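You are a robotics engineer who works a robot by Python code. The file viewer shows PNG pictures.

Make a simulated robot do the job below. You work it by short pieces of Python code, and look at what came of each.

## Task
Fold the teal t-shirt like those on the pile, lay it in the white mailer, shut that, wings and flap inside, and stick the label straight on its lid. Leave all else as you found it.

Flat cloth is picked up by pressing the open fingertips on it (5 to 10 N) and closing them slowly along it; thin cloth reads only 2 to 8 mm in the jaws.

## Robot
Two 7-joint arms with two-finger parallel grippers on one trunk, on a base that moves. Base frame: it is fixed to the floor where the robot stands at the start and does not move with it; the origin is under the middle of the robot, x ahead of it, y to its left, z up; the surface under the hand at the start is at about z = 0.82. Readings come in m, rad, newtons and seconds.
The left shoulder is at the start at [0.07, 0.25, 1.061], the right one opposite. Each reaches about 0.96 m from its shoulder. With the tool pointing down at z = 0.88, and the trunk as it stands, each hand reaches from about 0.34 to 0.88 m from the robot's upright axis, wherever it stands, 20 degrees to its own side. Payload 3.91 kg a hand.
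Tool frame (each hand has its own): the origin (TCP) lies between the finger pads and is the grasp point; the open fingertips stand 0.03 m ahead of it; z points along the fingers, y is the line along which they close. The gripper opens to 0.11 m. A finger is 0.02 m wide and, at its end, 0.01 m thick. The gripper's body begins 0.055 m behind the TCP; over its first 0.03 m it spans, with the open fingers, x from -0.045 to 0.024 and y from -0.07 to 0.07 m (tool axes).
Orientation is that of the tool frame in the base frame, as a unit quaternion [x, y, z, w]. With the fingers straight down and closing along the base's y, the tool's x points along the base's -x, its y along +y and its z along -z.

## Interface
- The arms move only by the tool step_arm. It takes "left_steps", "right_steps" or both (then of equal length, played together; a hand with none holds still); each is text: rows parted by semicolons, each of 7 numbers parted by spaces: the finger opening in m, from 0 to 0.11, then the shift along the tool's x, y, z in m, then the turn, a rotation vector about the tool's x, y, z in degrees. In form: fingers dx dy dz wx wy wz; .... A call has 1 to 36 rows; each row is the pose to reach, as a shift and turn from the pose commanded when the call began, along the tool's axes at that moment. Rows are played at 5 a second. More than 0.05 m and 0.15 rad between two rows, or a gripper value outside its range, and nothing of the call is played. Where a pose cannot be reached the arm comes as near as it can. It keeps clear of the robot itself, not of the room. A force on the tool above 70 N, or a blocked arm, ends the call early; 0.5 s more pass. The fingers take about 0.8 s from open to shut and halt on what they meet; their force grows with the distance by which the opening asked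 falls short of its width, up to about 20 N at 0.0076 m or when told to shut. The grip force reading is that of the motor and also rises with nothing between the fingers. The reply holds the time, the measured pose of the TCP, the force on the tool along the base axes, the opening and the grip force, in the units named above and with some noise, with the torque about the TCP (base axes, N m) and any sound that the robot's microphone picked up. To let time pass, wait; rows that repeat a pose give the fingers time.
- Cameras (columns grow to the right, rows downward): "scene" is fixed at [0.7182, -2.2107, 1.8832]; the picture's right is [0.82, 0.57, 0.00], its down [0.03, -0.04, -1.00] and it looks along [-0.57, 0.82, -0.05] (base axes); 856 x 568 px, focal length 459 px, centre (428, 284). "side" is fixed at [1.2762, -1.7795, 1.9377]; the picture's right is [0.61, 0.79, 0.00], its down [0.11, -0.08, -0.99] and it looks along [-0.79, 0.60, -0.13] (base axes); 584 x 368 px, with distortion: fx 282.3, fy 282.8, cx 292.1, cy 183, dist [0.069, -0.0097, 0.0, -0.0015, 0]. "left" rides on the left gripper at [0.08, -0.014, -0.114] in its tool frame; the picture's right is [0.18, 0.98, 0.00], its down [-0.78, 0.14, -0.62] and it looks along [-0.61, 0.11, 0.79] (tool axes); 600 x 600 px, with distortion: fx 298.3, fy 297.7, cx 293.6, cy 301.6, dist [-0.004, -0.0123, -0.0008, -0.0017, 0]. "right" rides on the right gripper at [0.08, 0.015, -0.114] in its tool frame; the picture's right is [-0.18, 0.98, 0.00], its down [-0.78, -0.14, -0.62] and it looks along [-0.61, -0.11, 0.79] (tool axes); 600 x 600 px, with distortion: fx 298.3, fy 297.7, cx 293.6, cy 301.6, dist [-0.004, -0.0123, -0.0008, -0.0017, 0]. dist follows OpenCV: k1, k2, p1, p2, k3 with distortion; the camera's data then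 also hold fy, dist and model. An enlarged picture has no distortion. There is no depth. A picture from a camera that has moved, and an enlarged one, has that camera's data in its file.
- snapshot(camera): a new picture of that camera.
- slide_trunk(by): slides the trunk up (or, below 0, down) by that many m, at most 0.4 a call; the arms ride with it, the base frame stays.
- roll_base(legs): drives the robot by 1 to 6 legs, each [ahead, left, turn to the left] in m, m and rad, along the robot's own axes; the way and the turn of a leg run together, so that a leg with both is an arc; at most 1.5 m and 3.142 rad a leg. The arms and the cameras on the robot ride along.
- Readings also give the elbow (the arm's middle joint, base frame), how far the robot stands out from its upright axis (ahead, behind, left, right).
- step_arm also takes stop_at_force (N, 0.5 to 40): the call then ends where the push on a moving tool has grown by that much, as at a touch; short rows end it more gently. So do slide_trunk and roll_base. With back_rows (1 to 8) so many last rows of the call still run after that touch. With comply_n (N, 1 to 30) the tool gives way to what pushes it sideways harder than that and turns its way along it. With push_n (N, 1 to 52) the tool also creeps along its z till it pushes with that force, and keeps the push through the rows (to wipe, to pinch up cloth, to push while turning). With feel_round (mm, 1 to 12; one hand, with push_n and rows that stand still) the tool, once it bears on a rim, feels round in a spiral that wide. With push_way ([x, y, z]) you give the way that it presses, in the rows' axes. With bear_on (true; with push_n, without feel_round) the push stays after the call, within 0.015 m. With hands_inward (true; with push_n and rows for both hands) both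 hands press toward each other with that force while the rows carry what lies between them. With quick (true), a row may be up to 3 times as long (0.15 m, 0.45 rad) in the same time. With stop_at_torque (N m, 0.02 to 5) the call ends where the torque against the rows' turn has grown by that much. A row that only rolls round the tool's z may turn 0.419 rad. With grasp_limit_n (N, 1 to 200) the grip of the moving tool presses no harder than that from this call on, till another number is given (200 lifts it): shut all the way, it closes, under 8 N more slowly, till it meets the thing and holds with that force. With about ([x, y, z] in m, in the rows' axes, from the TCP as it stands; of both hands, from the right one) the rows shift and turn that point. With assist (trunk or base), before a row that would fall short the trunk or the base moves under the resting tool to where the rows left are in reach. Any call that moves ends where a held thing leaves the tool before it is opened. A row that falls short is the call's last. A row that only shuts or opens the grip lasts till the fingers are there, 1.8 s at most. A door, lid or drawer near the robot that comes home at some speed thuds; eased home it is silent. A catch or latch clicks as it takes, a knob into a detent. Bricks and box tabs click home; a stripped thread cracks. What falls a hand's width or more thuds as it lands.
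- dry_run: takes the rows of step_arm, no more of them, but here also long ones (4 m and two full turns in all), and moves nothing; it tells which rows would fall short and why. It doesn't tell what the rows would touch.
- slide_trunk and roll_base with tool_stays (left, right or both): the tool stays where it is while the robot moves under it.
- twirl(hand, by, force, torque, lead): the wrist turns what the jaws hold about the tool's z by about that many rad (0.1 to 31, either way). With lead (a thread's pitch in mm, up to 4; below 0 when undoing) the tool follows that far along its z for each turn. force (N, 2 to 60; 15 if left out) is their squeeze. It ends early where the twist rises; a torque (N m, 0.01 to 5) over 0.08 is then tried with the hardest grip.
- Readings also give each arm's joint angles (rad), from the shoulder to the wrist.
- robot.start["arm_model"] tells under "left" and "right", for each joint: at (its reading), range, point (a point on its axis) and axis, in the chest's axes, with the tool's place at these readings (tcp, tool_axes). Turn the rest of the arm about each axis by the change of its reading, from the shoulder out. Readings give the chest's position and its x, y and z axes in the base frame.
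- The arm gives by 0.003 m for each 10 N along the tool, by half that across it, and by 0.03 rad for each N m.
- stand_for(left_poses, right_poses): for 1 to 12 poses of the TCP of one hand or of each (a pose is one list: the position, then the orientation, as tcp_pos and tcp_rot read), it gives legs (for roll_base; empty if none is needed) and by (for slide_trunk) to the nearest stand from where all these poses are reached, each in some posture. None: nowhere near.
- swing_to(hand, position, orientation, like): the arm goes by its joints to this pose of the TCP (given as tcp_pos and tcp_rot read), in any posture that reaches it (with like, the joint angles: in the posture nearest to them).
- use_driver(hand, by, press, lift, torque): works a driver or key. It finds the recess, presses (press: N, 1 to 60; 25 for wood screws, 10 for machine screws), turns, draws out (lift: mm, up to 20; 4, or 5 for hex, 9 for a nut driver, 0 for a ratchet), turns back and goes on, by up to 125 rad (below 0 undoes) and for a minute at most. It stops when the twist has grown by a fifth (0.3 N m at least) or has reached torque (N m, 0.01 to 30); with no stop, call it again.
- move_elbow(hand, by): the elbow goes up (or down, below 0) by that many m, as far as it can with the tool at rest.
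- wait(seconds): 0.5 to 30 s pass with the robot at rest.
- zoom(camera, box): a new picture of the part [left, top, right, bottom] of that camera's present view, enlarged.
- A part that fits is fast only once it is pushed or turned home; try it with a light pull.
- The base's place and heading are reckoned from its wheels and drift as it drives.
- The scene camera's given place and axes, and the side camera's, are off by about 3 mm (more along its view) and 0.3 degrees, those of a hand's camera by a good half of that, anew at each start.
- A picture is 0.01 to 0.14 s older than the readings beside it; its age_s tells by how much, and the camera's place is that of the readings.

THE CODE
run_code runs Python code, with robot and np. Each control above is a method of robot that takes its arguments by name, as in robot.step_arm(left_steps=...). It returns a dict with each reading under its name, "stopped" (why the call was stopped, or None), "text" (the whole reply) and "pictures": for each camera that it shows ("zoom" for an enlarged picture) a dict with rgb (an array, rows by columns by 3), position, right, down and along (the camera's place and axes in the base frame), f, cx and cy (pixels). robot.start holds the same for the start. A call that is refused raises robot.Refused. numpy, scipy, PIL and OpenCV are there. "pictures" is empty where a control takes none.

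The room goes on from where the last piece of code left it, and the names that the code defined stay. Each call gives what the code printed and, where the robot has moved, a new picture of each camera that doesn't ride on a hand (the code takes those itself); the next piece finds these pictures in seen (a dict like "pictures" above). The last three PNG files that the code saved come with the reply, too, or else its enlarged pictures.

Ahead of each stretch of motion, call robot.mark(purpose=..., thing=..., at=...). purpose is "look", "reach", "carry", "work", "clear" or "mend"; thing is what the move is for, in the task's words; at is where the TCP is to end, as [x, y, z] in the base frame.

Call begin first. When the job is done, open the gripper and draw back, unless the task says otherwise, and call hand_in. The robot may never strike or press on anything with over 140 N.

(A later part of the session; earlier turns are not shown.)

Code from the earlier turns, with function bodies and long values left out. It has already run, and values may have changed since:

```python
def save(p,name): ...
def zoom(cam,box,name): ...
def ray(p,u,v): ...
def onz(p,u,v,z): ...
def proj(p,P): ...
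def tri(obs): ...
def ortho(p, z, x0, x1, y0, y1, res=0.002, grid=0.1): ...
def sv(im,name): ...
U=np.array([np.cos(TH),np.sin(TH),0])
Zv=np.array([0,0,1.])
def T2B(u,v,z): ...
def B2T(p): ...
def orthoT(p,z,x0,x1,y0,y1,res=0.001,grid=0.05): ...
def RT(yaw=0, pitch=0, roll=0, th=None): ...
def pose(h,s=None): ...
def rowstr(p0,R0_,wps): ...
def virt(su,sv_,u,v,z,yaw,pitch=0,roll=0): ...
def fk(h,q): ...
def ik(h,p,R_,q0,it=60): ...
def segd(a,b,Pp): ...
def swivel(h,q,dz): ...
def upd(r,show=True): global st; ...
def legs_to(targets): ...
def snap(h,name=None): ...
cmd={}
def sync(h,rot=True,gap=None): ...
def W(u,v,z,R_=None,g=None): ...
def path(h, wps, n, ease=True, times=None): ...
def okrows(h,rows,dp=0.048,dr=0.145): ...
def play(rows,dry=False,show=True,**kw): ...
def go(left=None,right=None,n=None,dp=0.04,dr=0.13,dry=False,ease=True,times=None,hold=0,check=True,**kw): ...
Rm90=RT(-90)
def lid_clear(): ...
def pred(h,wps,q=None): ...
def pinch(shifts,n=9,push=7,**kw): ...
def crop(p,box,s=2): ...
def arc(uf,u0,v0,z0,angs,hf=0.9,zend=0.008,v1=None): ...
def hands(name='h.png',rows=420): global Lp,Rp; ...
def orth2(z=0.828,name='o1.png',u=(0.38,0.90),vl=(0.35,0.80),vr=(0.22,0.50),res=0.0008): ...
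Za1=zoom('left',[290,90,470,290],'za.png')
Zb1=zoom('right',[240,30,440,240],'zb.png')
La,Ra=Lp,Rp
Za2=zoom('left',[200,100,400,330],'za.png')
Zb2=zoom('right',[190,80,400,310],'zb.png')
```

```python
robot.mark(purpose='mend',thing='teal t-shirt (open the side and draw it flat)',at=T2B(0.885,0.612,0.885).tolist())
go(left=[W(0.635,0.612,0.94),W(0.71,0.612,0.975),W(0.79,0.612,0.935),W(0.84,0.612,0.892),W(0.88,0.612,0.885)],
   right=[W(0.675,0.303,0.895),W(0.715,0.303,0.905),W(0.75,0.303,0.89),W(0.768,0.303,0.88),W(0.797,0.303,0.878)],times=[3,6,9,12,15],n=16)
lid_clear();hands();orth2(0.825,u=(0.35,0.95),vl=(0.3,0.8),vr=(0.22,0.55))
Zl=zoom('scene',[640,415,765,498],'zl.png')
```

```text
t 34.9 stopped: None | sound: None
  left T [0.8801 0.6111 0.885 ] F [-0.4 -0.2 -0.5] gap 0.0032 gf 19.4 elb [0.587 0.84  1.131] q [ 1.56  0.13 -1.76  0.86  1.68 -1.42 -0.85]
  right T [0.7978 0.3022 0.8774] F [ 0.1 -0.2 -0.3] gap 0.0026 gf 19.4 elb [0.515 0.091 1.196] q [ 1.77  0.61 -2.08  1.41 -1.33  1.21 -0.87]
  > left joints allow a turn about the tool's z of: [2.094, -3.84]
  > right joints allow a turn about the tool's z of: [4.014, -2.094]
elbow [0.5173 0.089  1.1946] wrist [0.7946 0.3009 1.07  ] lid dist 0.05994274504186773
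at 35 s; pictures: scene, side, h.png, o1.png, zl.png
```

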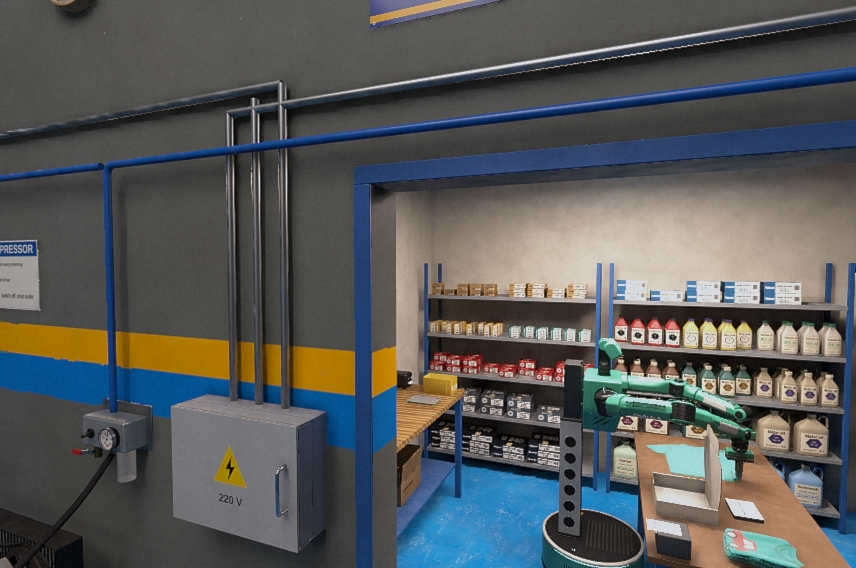

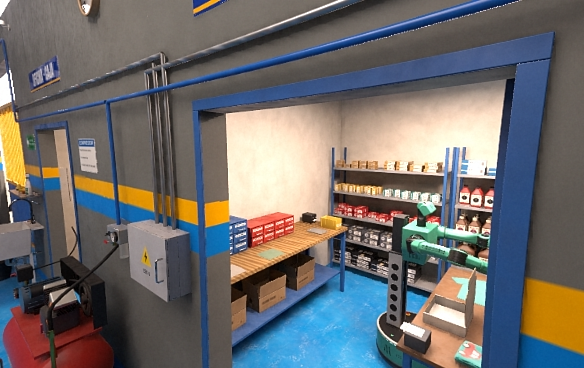

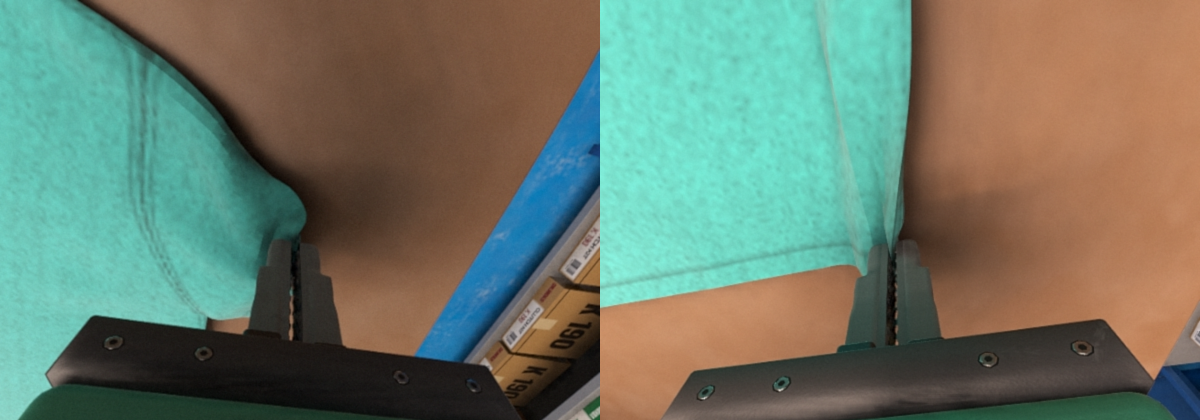

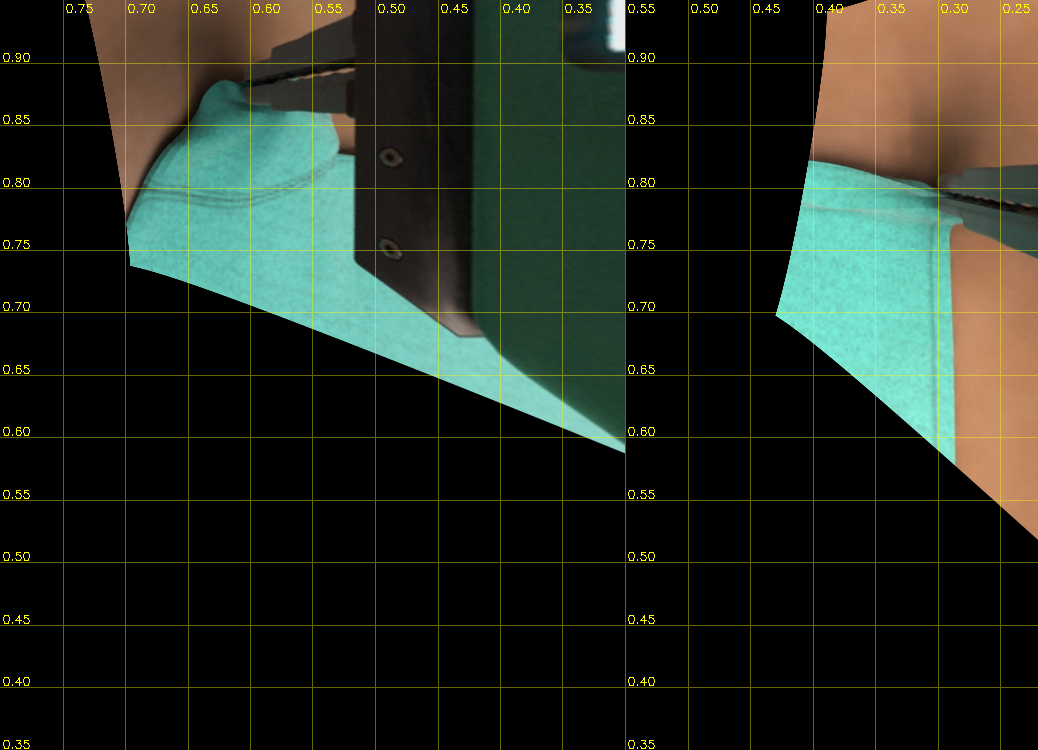

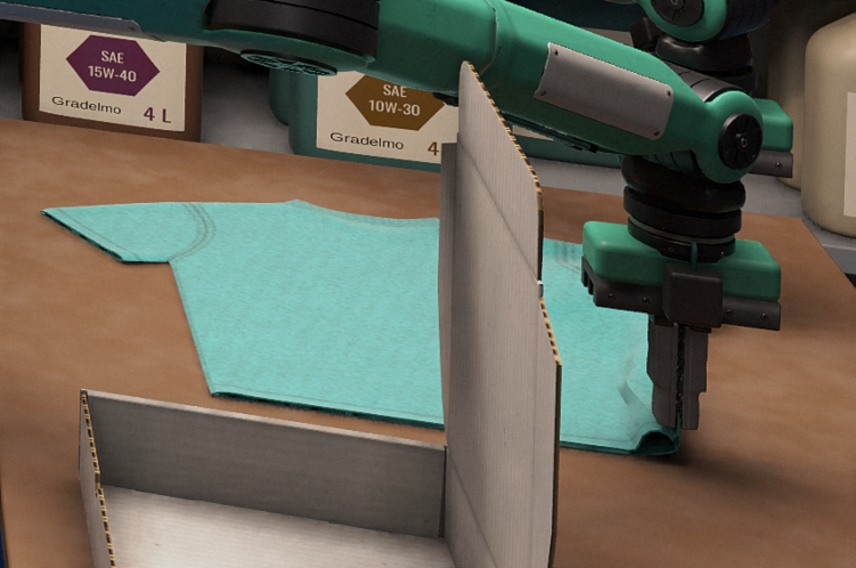

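```python
Zs0=dict(Zl); 
# first view of the flat shirt (box 640,420,783,515) for the scene camera's offset
Zref=robot.zoom(camera='scene',box=[640,420,783,515])['pictures']['zoom']
ref={'hemN':(186,314),'neckN':(265,145),'tipN':(41,153),'uarmN':(154,198)}
now={'hemN':(211,393),'neckN':(296,200),'tipN':(40,210),'uarmN':(170,262)}
for k in ref: print(k,B2T(onz(Zref,*ref[k],0.825)),B2T(onz(Zl,*now[k],0.825)))
pred('right',[W(0.77,0.303,0.89,Rm90),W(0.74,0.303,0.89,Rm90),W(0.71,0.303,0.88,Rm90),W(0.69,0.303,0.866,Rm90)])
a=zoom('right',[200,150,360,310],'zb.png')
a=zoom('scene',[720,465,750,487],'za.png')
```

```text
hemN [0.503 0.25  0.825] [0.502  0.2506 0.825 ]
neckN [0.6173 0.6854 0.825 ] [0.6118 0.6835 0.825 ]
tipN [0.4129 0.5822 0.825 ] [0.4076 0.5784 0.825 ]
uarmN [0.5033 0.505  0.825 ] [0.4985 0.5006 0.825 ]
right [0.77  0.303 0.89 ] [ 1.81  0.65 -2.09  1.52 -1.35  1.21 -0.8 ] e 0.0000 elb [0.506 0.075 1.205] lid 0.065
right [0.74  0.303 0.89 ] [ 1.84  0.7  -2.11  1.63 -1.38  1.2  -0.74] e 0.0000 elb [0.493 0.06  1.21 ] lid 0.064
right [0.71  0.303 0.88 ] [ 1.85  0.74 -2.13  1.74 -1.42  1.17 -0.67] e 0.0000 elb [0.482 0.047 1.21 ] lid 0.059
right [0.69  0.303 0.866] [ 1.84  0.77 -2.15  1.8  -1.46  1.15 -0.62] e 0.0000 elb [0.477 0.04  1.206] lid 0.056
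at 35 s; pictures: zb.png, za.png
```

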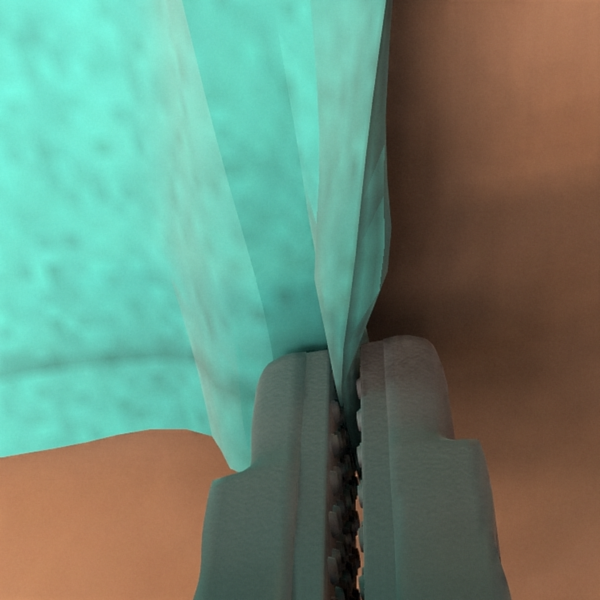

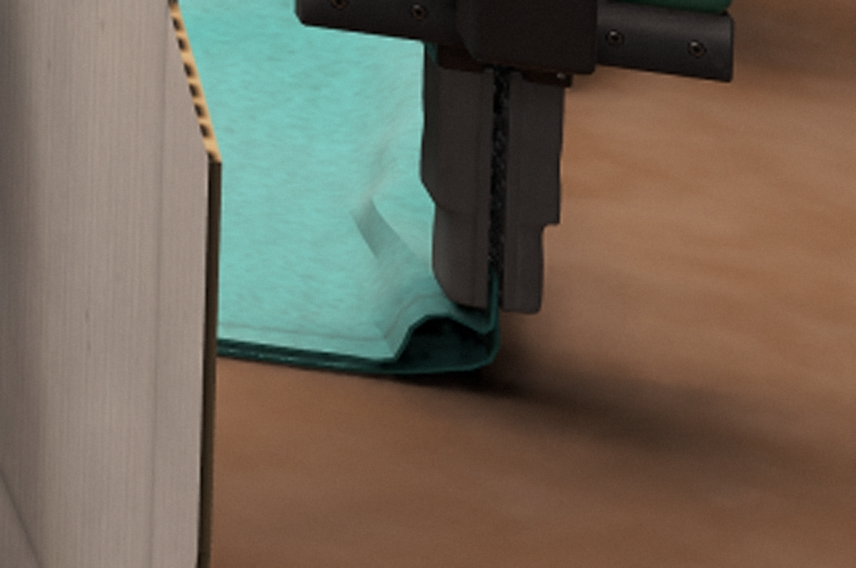

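```python
lidpts=np.array([[0.623,v,z] for v in np.arange(-0.24,0.151,0.005) for z in np.arange(0.88,1.165,0.005) if (z<1.085 or (z<1.105 and v<0.11) or -0.16<v<0.075)])
robot.mark(purpose='work',thing='teal t-shirt (fold the far side in)',at=T2B(0.62,0.612,0.867).tolist())
go(left=[W(0.845,0.612,0.905),W(0.78,0.612,0.915),W(0.71,0.612,0.905),W(0.655,0.612,0.885)],
   right=[W(0.79,0.303,0.886),W(0.768,0.303,0.888),W(0.745,0.303,0.884),W(0.727,0.303,0.876)],times=[3,6,9,12],n=14)
lid_clear();hands();orth2(0.829)
Zl=zoom('scene',[640,415,765,498],'zl.png')
```

```text
t 38.4 stopped: None | sound: None
  left T [0.6554 0.6119 0.8851] F [ 0.4 -0.2 -0.2] gap 0.0032 gf 19.6 elb [0.557 0.961 1.16 ] q [ 1.64  0.44 -1.82  1.81  1.58 -1.35 -0.21]
  right T [0.728  0.3026 0.8755] F [ 0.2 -0.1  0.2] gap 0.0026 gf 20.1 elb [0.486 0.055 1.209] q [ 1.83  0.72 -2.13  1.68 -1.41  1.17 -0.71]
  > left joints allow a turn about the tool's z of: [2.793, -3.142]
  > right joints allow a turn about the tool's z of: [3.84, -2.269]
elbow [0.4875 0.0534 1.2075] wrist [0.725  0.3012 1.0679] lid dist 0.06447950532745325
at 38 s; pictures: scene, side, h.png, o1.png, zl.png
```

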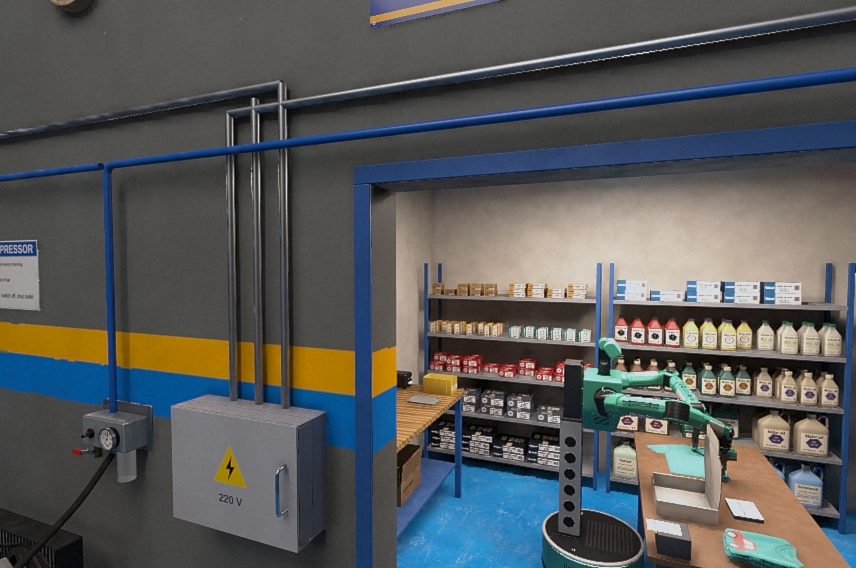

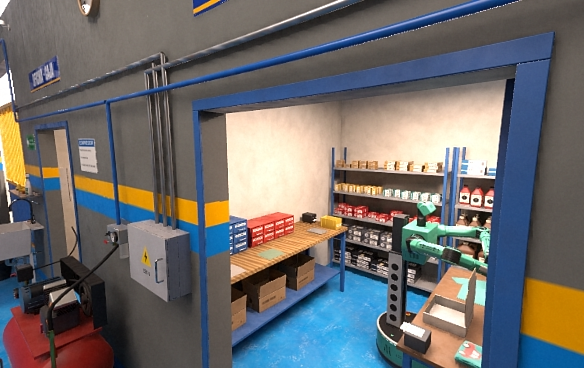

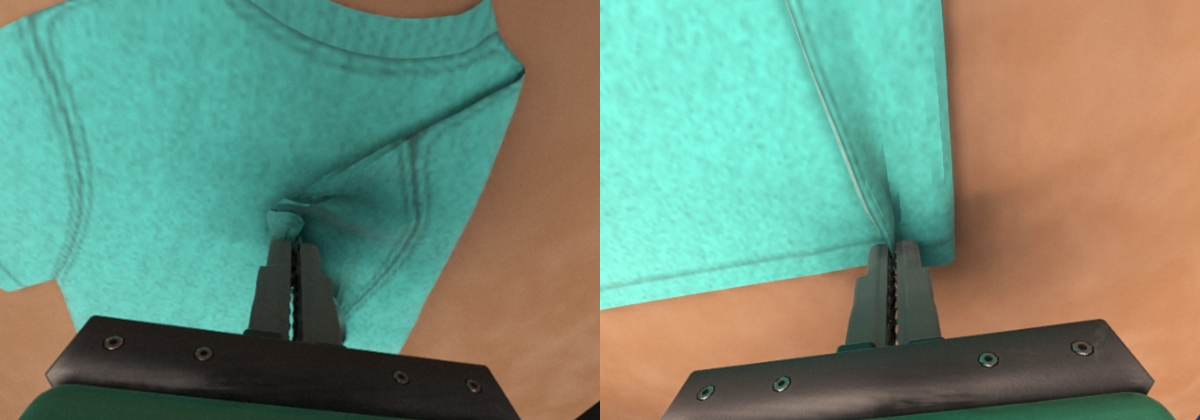

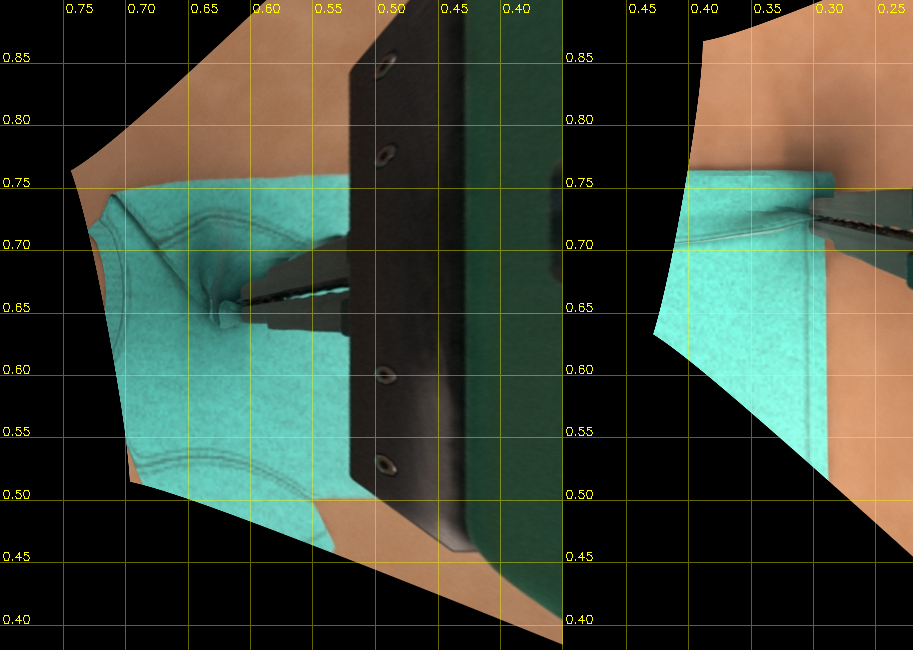

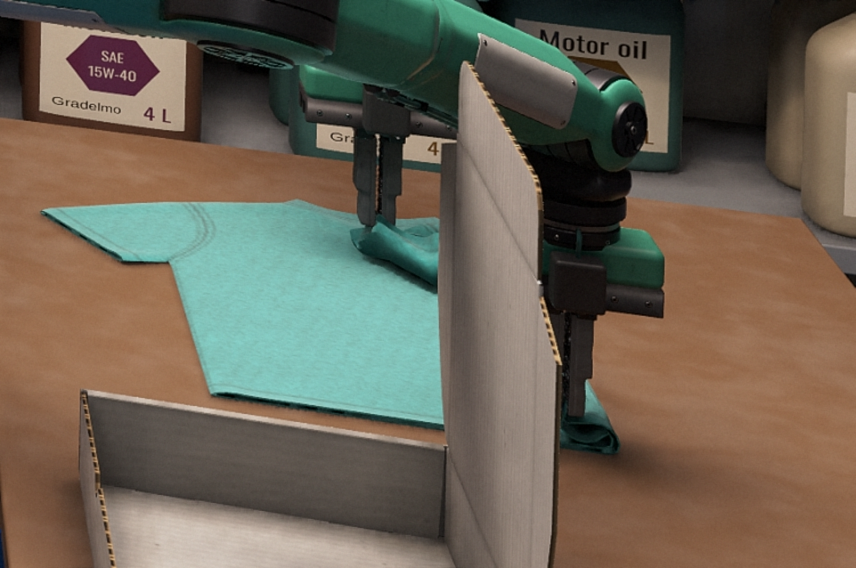

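```python
def TIP(u,v,z,R_,g=None): return (T2B(u,v,z)-0.03*R_.apply([0,0,1]),R_,g)
Rt=RT(-90,pitch=35)
go(left=[TIP(0.630,0.618,0.843,Rt)],right=[TIP(0.708,0.303,0.842,Rt)],n=6)
robot.mark(purpose='clear',thing='teal t-shirt (let go of the far side)',at=T2B(0.53,0.62,0.95).tolist())
go(left=[TIP(0.630,0.618,0.844,Rt,0.02),TIP(0.605,0.618,0.862,Rt,0.022),TIP(0.53,0.615,0.92,RT(-90,pitch=10),0.03)],
   right=[TIP(0.708,0.303,0.843,Rt,0.02),TIP(0.683,0.303,0.861,Rt,0.022),TIP(0.61,0.303,0.92,RT(-90,pitch=10),0.03)],times=[3,6,11],n=11,ease=False)
lid_clear();hands();orth2(0.827,u=(0.36,0.85),vl=(0.3,0.8),vr=(0.22,0.55))
Zl=zoom('scene',[640,425,740,492],'zl.png')
```

```text
t 40.1 stopped: None | sound: None
  left T [0.6126 0.6178 0.8682] F [ 0.4 -1.5 -1.6] gap 0.0032 gf 19.1 elb [0.558 0.96  1.16 ] q [ 1.64  0.44 -2.    2.21  0.77 -1.4   0.39]
  right T [0.6912 0.3027 0.8667] F [ 0.2 -0.   0.3] gap 0.0026 gf 20.0 elb [ 0.435 -0.001  1.18 ] q [ 1.77  0.92 -2.16  2.12 -2.39  1.   -0.04]
  > left joints allow a turn about the tool's z of: [3.84, -4.189]
  > right joints allow a turn about the tool's z of: [4.189, -3.142]
t 43.8 stopped: None | sound: None
  left T [0.5249 0.6145 0.9491] F [-0.1 -0.4 -0.6] gap 0.0301 gf 0.1 elb [0.545 0.974 1.205] q [ 1.76  0.48 -1.76  2.28  1.46 -1.43  0.24]
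  right T [0.605  0.3028 0.9495] F [ 0.2 -0.1  0.2] gap 0.0288 gf 0.1 elb [ 0.402 -0.014  1.234] q [ 2.02  0.97 -2.1   2.21 -1.63  1.24 -0.38]
  > left joints allow a turn about the tool's z of: [3.142, -2.793]
  > right joints allow a turn about the tool's z of: [3.316, -2.618]
elbow [ 0.4022 -0.0157  1.2331] wrist [0.5683 0.3017 1.1384] lid dist 0.14571435079052528
at 44 s; pictures: scene, side, h.png, o1.png, zl.png
```

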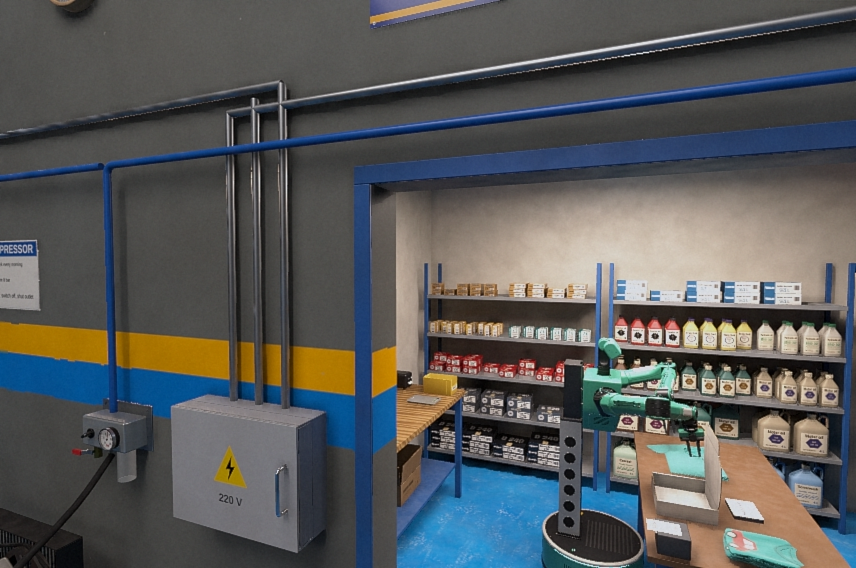

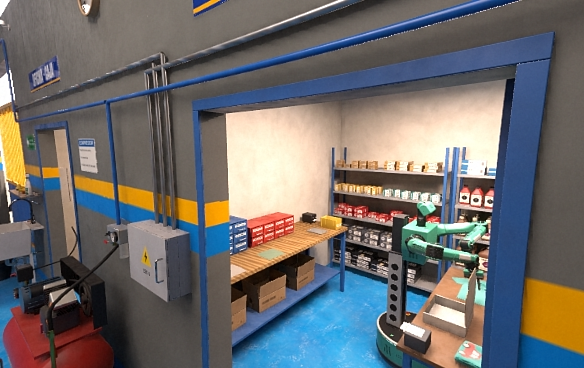

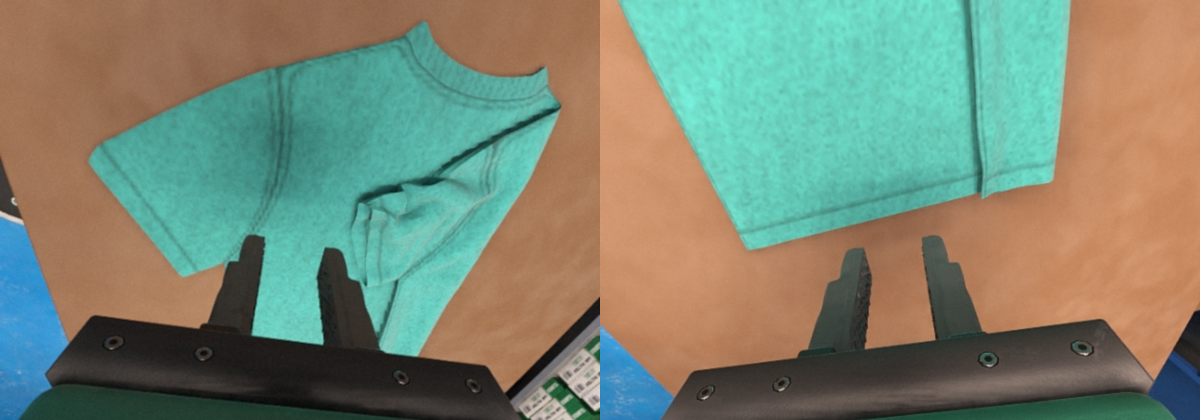

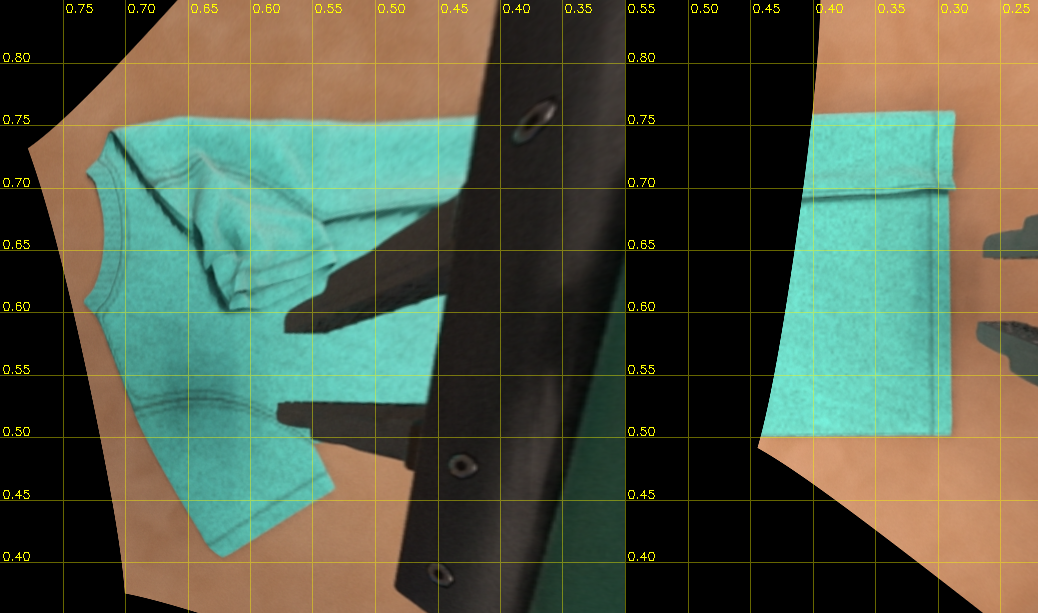

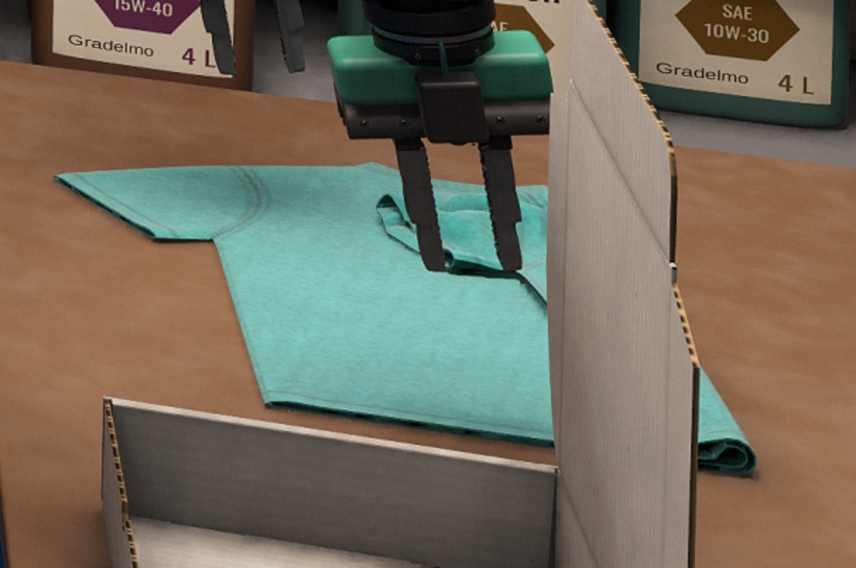

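```python
robot.mark(purpose='reach',thing='teal t-shirt (near sleeve and hem corner)',at=T2B(0.436,0.62,0.853).tolist())
go(left=[W(0.445,0.619,0.89,Rm90,0.031),W(0.435,0.619,0.859)],right=[W(0.53,0.304,0.89,Rm90,0.027),W(0.521,0.304,0.860)],dp=0.03)
play({h:[tuple(cmd[h])]*4 for h in('left','right')},push_n=7)
hands('h0.png')
```

```text
t 45.4 stopped: None | sound: None
  left T [0.4353 0.6191 0.8582] F [ 0.3 -0.2  0. ] gap 0.0301 gf 0.0 elb [0.559 0.958 1.134] q [ 1.57  0.44 -1.89  2.39  1.33 -1.35  0.42]
  right T [0.5216 0.3035 0.8597] F [-0.2 -0.4  0.1] gap 0.0288 gf 0.1 elb [ 0.406 -0.022  1.185] q [ 1.82  1.01 -2.15  2.32 -1.74  1.22 -0.27]
  > left joints allow a turn about the tool's z of: [3.491, -2.618]
  > right joints allow a turn about the tool's z of: [3.316, -2.618]
t 46.7 stopped: None | sound: None
  left T [0.4348 0.6192 0.8536] F [ 1.8  0.9 10.5] gap 0.0301 gf 0.1 elb [0.559 0.958 1.13 ] q [ 1.56  0.44 -1.9   2.38  1.31 -1.35  0.42]
  right T [0.5216 0.3041 0.8533] F [-0.7 -1.3  7.4] gap 0.0256 gf 0.0 elb [ 0.409 -0.02   1.182] q [ 1.8   1.   -2.15  2.31 -1.75  1.21 -0.26]
  > left joints allow a turn about the tool's z of: [3.491, -2.793]
  > right joints allow a turn about the tool's z of: [3.316, -2.793]
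at 47 s; pictures: scene, side, h0.png
```

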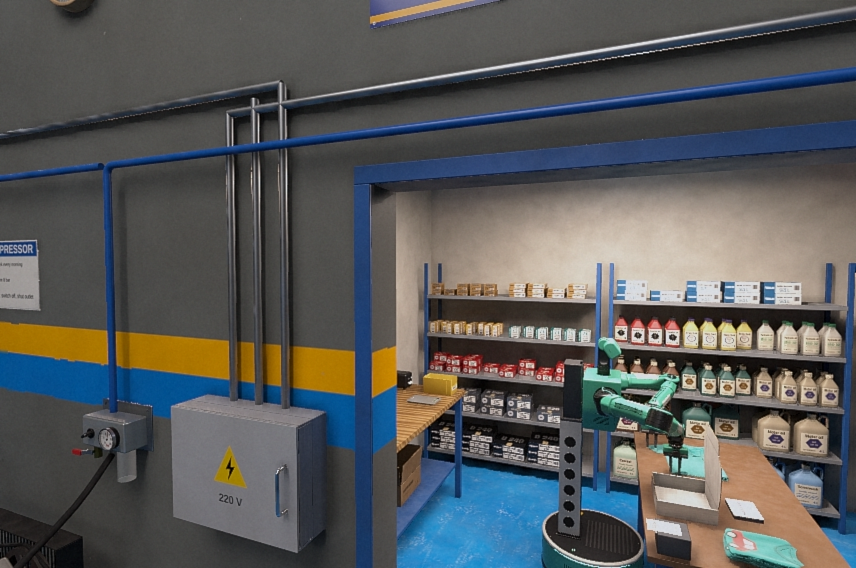

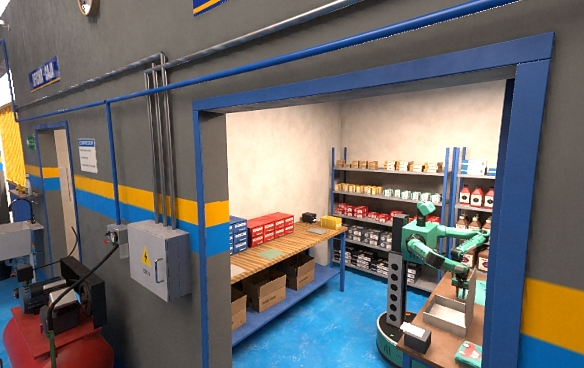

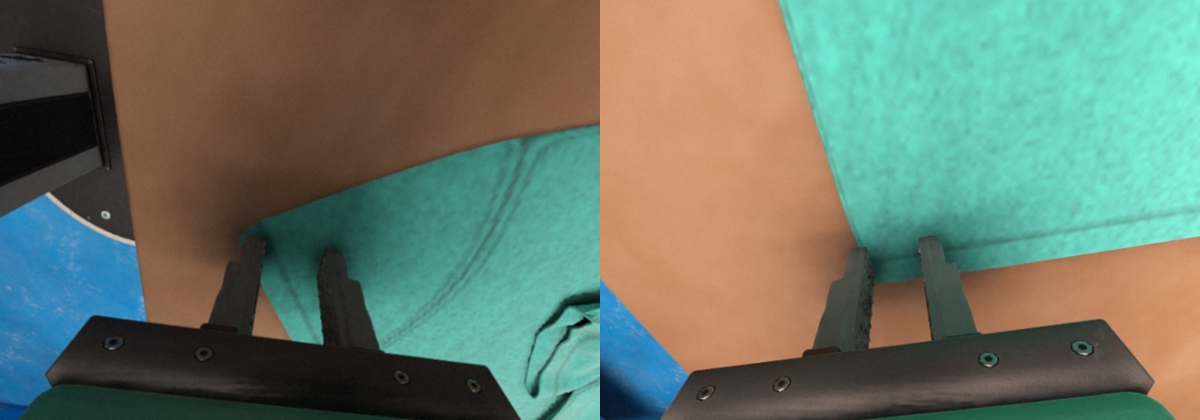

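```python
robot.mark(purpose='work',thing='teal t-shirt (pinch and fold the near side in)',at=T2B(0.68,0.615,0.885).tolist())
pinch({'left':0.012*U,'right':0.010*U},n=7)
hands()
a=zoom('scene',[655,455,700,485],'za.png')
```

```text
t 48.7 stopped: None | sound: None
  left T [0.446  0.6192 0.8537] F [-1.4  1.   6.6] gap 0.0 gf 16.1 elb [0.557 0.962 1.132] q [ 1.57  0.45 -1.9   2.36  1.33 -1.34  0.37]
  right T [0.5304 0.3039 0.8536] F [-1.5 -0.3  4.7] gap 0.0032 gf 20.1 elb [ 0.41  -0.019  1.181] q [ 1.79  1.   -2.14  2.29 -1.74  1.2  -0.29]
  > left joints allow a turn about the tool's z of: [3.491, -2.793]
  > right joints allow a turn about the tool's z of: [3.316, -2.618]
at 49 s; pictures: scene, side, h.png, za.png
```

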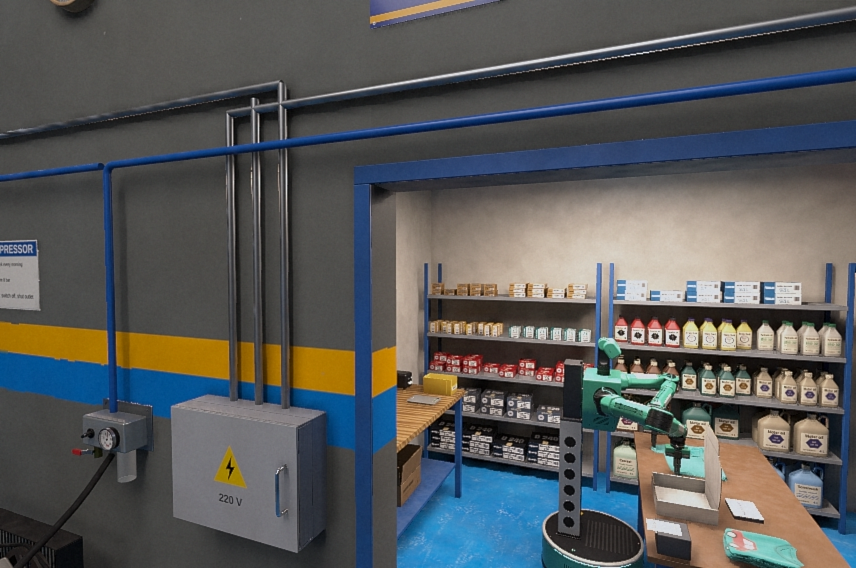

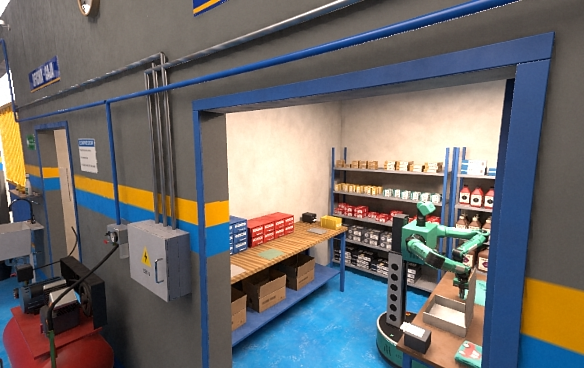

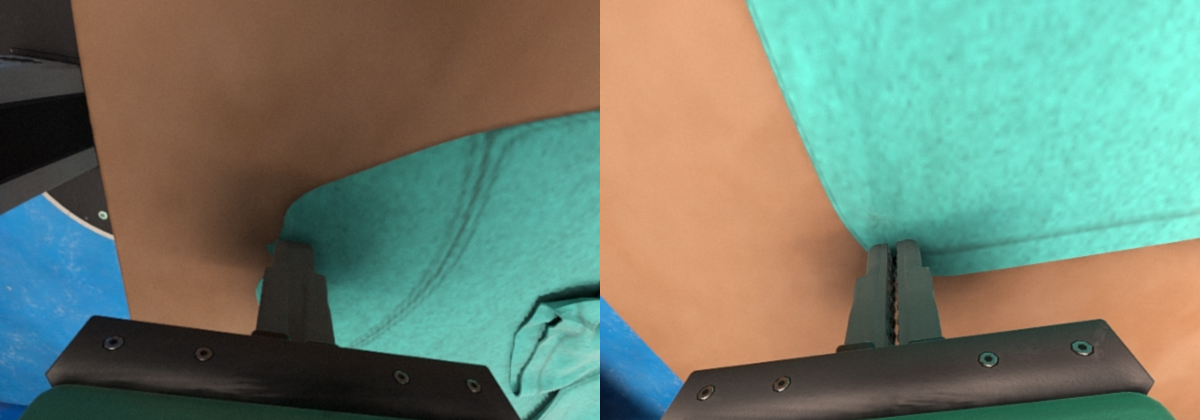

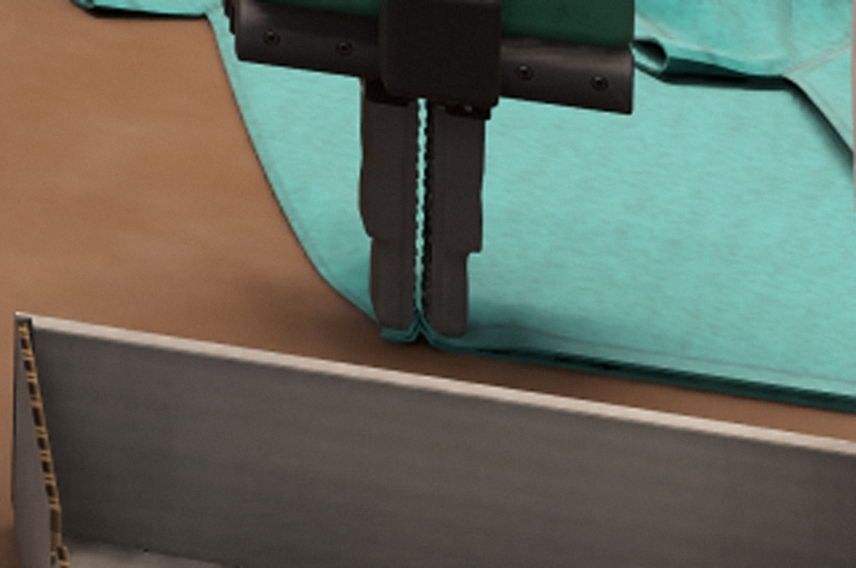

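```python
for h in('left','right'): cmd[h][0]=cmd[h][0]-0.0015*Zv
go(left=[W(0.455,0.619,0.88),W(0.475,0.619,0.90)],right=[W(0.533,0.304,0.868),W(0.539,0.304,0.878)],n=5)
hands()
a=zoom('scene',[640,430,715,485],'za.png')
```

```text
t 50.9 stopped: None | sound: None
  left T [0.4764 0.619  0.8978] F [ 0.2 -0.1 -0.2] gap 0.0 gf 16.2 elb [0.551 0.975 1.163] q [ 1.65  0.48 -1.81  2.32  1.48 -1.37  0.27]
  right T [0.5395 0.3039 0.8768] F [0.  0.1 0. ] gap 0.0032 gf 20.1 elb [ 0.405 -0.021  1.19 ] q [ 1.83  1.   -2.11  2.28 -1.68  1.24 -0.32]
  > left joints allow a turn about the tool's z of: [3.142, -2.793]
  > right joints allow a turn about the tool's z of: [3.316, -2.618]
at 51 s; pictures: scene, side, h.png, za.png
```

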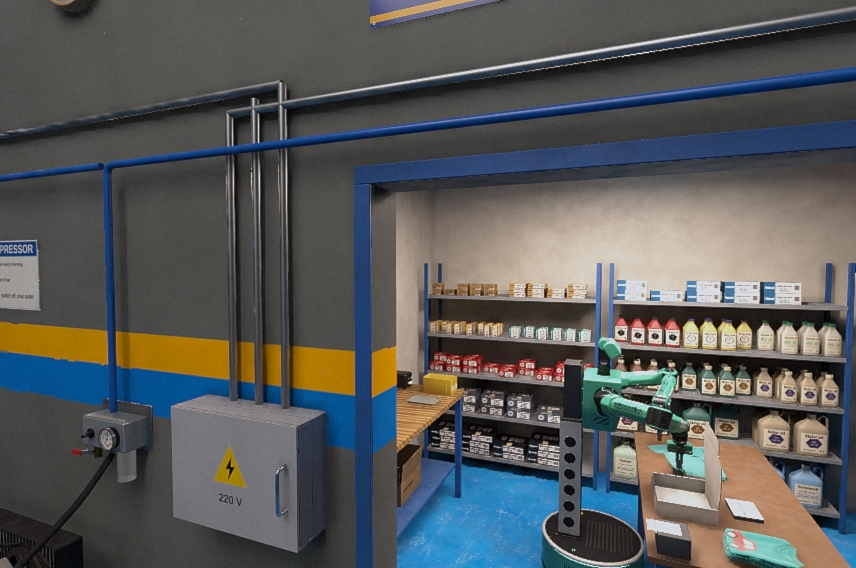

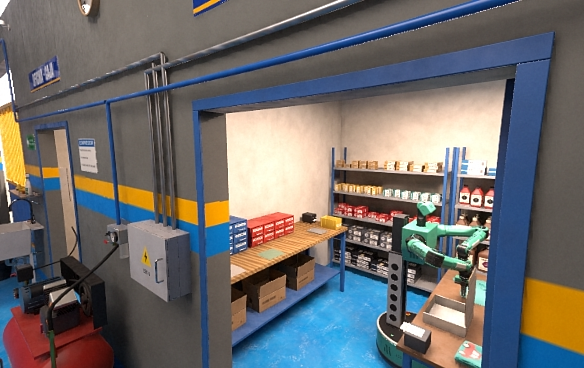

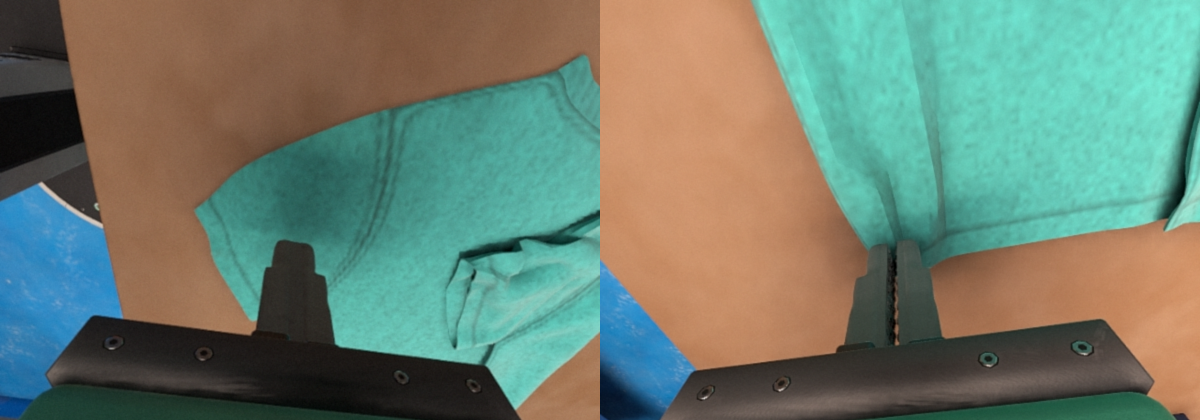

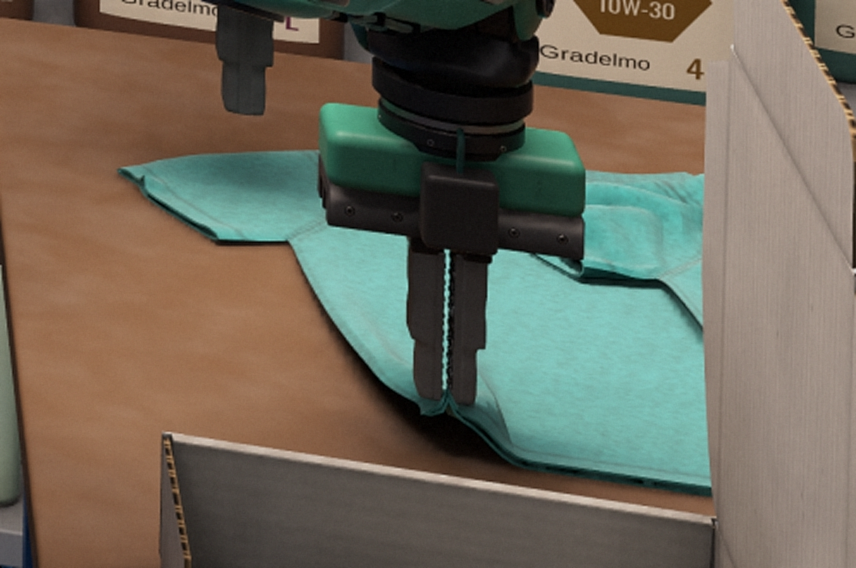

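```python
tp=B2T(onz(Lp,195,208,0.828)); print(tp,B2T(onz(Lp,213,262,0.826)))
sync('left',rot=False)
robot.mark(purpose='mend',thing='teal t-shirt (pinch the near sleeve again)',at=T2B(tp[0]+0.04,0.612,0.853).tolist())
go(left=[W(tp[0]+0.042,0.612,0.88,None,0.042),W(tp[0]+0.04,0.612,0.859)],dp=0.02,n=5)
play({'left':[tuple(cmd['left'])]*4},push_n=7)
pinch({'left':0.017*U},n=9)
hands()
```

```text
[0.4135 0.6192 0.828 ] [0.4246 0.5802 0.826 ]
t 52.3 stopped: None | sound: None
  left T [0.4528 0.6113 0.859 ] F [ 0.2 -0.   0.2] gap 0.0426 gf 0.2 elb [0.56  0.957 1.133] q [ 1.57  0.43 -1.87  2.33  1.36 -1.35  0.36]
  right T [0.5396 0.3038 0.8767] F [0.1 0.2 0. ] gap 0.0032 gf 19.9 elb [ 0.405 -0.021  1.19 ] q [ 1.83  1.   -2.11  2.28 -1.68  1.24 -0.32]
  > left joints allow a turn about the tool's z of: [3.316, -2.793]
t 53.4 stopped: None | sound: None
  left T [0.4528 0.6115 0.8535] F [0.5 0.7 7.1] gap 0.0426 gf 0.0 elb [0.559 0.957 1.129] q [ 1.56  0.43 -1.88  2.33  1.34 -1.35  0.36]
  right T [0.5392 0.3038 0.8768] F [ 0.   0.1 -0.1] gap 0.0032 gf 19.9 elb [ 0.405 -0.021  1.19 ] q [ 1.83  1.   -2.11  2.28 -1.68  1.24 -0.32]
  > left joints allow a turn about the tool's z of: [3.316, -2.793]
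t 56.1 stopped: None | sound: None
  left T [0.4693 0.6114 0.8535] F [-0.6  0.2  7.5] gap 0.0038 gf 6.7 elb [0.557 0.963 1.131] q [ 1.56  0.45 -1.87  2.3   1.35 -1.34  0.3 ]
  right T [0.5393 0.3038 0.8769] F [ 0.1 -0.   0. ] gap 0.0032 gf 20.1 elb [ 0.405 -0.021  1.19 ] q [ 1.83  1.   -2.11  2.28 -1.68  1.24 -0.32]
  > left joints allow a turn about the tool's z of: [3.316, -2.793]
at 56 s; pictures: scene, side, h.png
```

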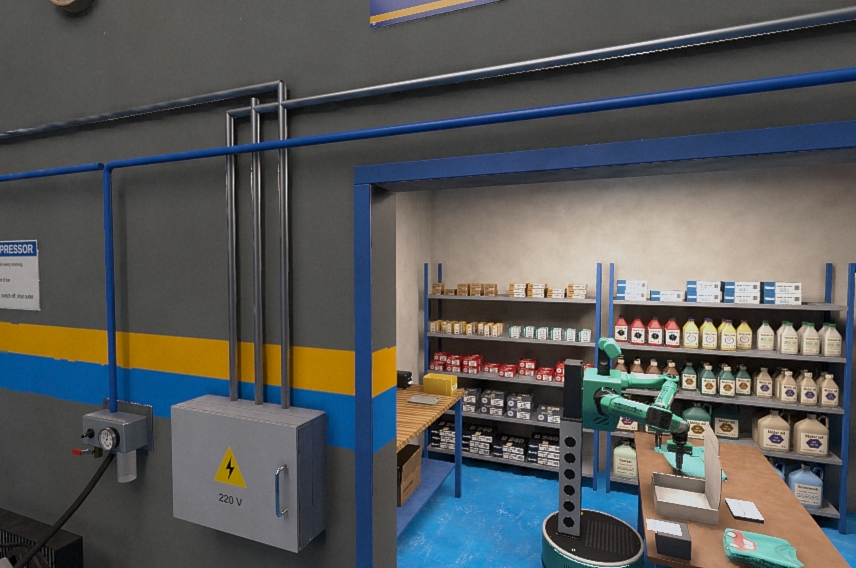

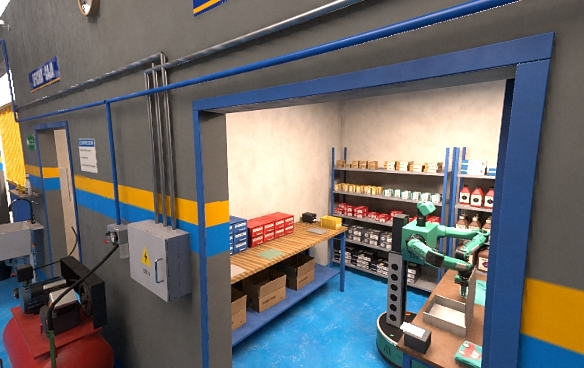

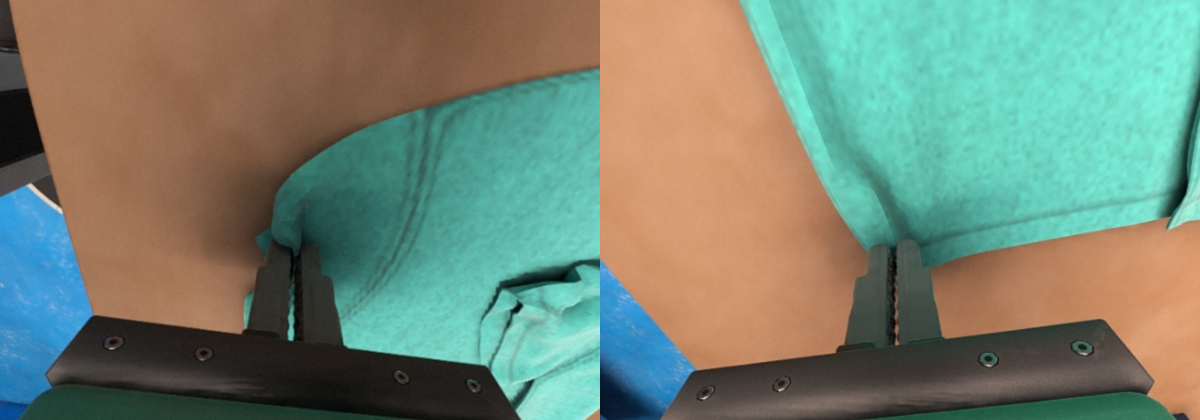

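```python
robot.mark(purpose='work',thing='teal t-shirt (fold the near side in)',at=T2B(0.66,0.615,0.885).tolist())
go(left=[W(0.48,0.611,0.885),W(0.52,0.612,0.912),W(0.575,0.614,0.916),W(0.625,0.616,0.902)],
   right=[W(0.545,0.304,0.884),W(0.563,0.304,0.888),W(0.585,0.304,0.885),W(0.603,0.304,0.878)],times=[3,6,9,12],n=13)
hands();orth2(0.829,u=(0.45,0.85))
Zl=zoom('scene',[640,425,740,492],'zl.png')
for pt in(-25,-35,-45):
    pred('right',[TIP(0.615,0.304,0.842,RT(-90,pitch=pt)),TIP(0.64,0.304,0.862,RT(-90,pitch=pt))])
    pred('left',[TIP(0.65,0.616,0.86,RT(-90,pitch=pt))])
```

```text
t 59.2 stopped: None | sound: None
  left T [0.6257 0.6167 0.8998] F [ 0.2 -0.2  0.1] gap 0.0038 gf 7.1 elb [0.551 0.975 1.158] q [ 1.63  0.48 -1.77  1.92  1.56 -1.39 -0.14]
  right T [0.6035 0.3034 0.8773] F [ 0.1 -0.  -0.1] gap 0.0032 gf 19.9 elb [ 0.43  -0.002  1.194] q [ 1.82  0.93 -2.08  2.09 -1.6   1.23 -0.44]
  > left joints allow a turn about the tool's z of: [2.793, -3.142]
  > right joints allow a turn about the tool's z of: [3.316, -2.443]
right [0.6277 0.304  0.8692] [ 1.74  0.76 -2.06  1.72 -1.16  1.46 -0.74] e 0.0000 elb [0.484 0.044 1.18 ] lid 0.046
right [0.6527 0.304  0.8892] [ 1.75  0.72 -2.04  1.64 -1.13  1.51 -0.78] e 0.0000 elb [0.491 0.054 1.188] lid 0.054
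left [0.6627 0.616  0.8872] [ 1.54  0.38 -1.74  1.49  1.95 -1.59 -0.48] e 0.0000 elb [0.567 0.935 1.126] lid 0.481
right [0.6322 0.304  0.8666] [ 1.7   0.69 -2.07  1.59 -1.03  1.59 -0.82] e 0.0001 elb [0.501 0.063 1.17 ] lid 0.035
right [0.6572 0.304  0.8866] [ 1.71  0.66 -2.05  1.51 -1.01  1.64 -0.85] e 0.0000 elb [0.508 0.074 1.177] lid 0.045
left [0.6672 0.616  0.8846] [ 1.5   0.33 -1.73  1.35  2.07 -1.7  -0.56] e 0.0001 elb [0.572 0.917 1.112] lid 0.491
right [0.6362 0.304  0.8632] [ 1.65  0.63 -2.08  1.45 -0.92  1.72 -0.88] e 0.0000 elb [0.517 0.084 1.155] lid 0.025
right [0.6612 0.304  0.8832] [ 1.66  0.59 -2.06  1.37 -0.9   1.78 -0.91] e 0.0000 elb [0.525 0.097 1.162] lid 0.037
left [0.6712 0.616  0.8812] [ 1.46  0.28 -1.73  1.2   2.18 -1.83 -0.62] e 0.0000 elb [0.576 0.896 1.096] lid 0.500
at 59 s; pictures: scene, side, h.png, o1.png, zl.png
```

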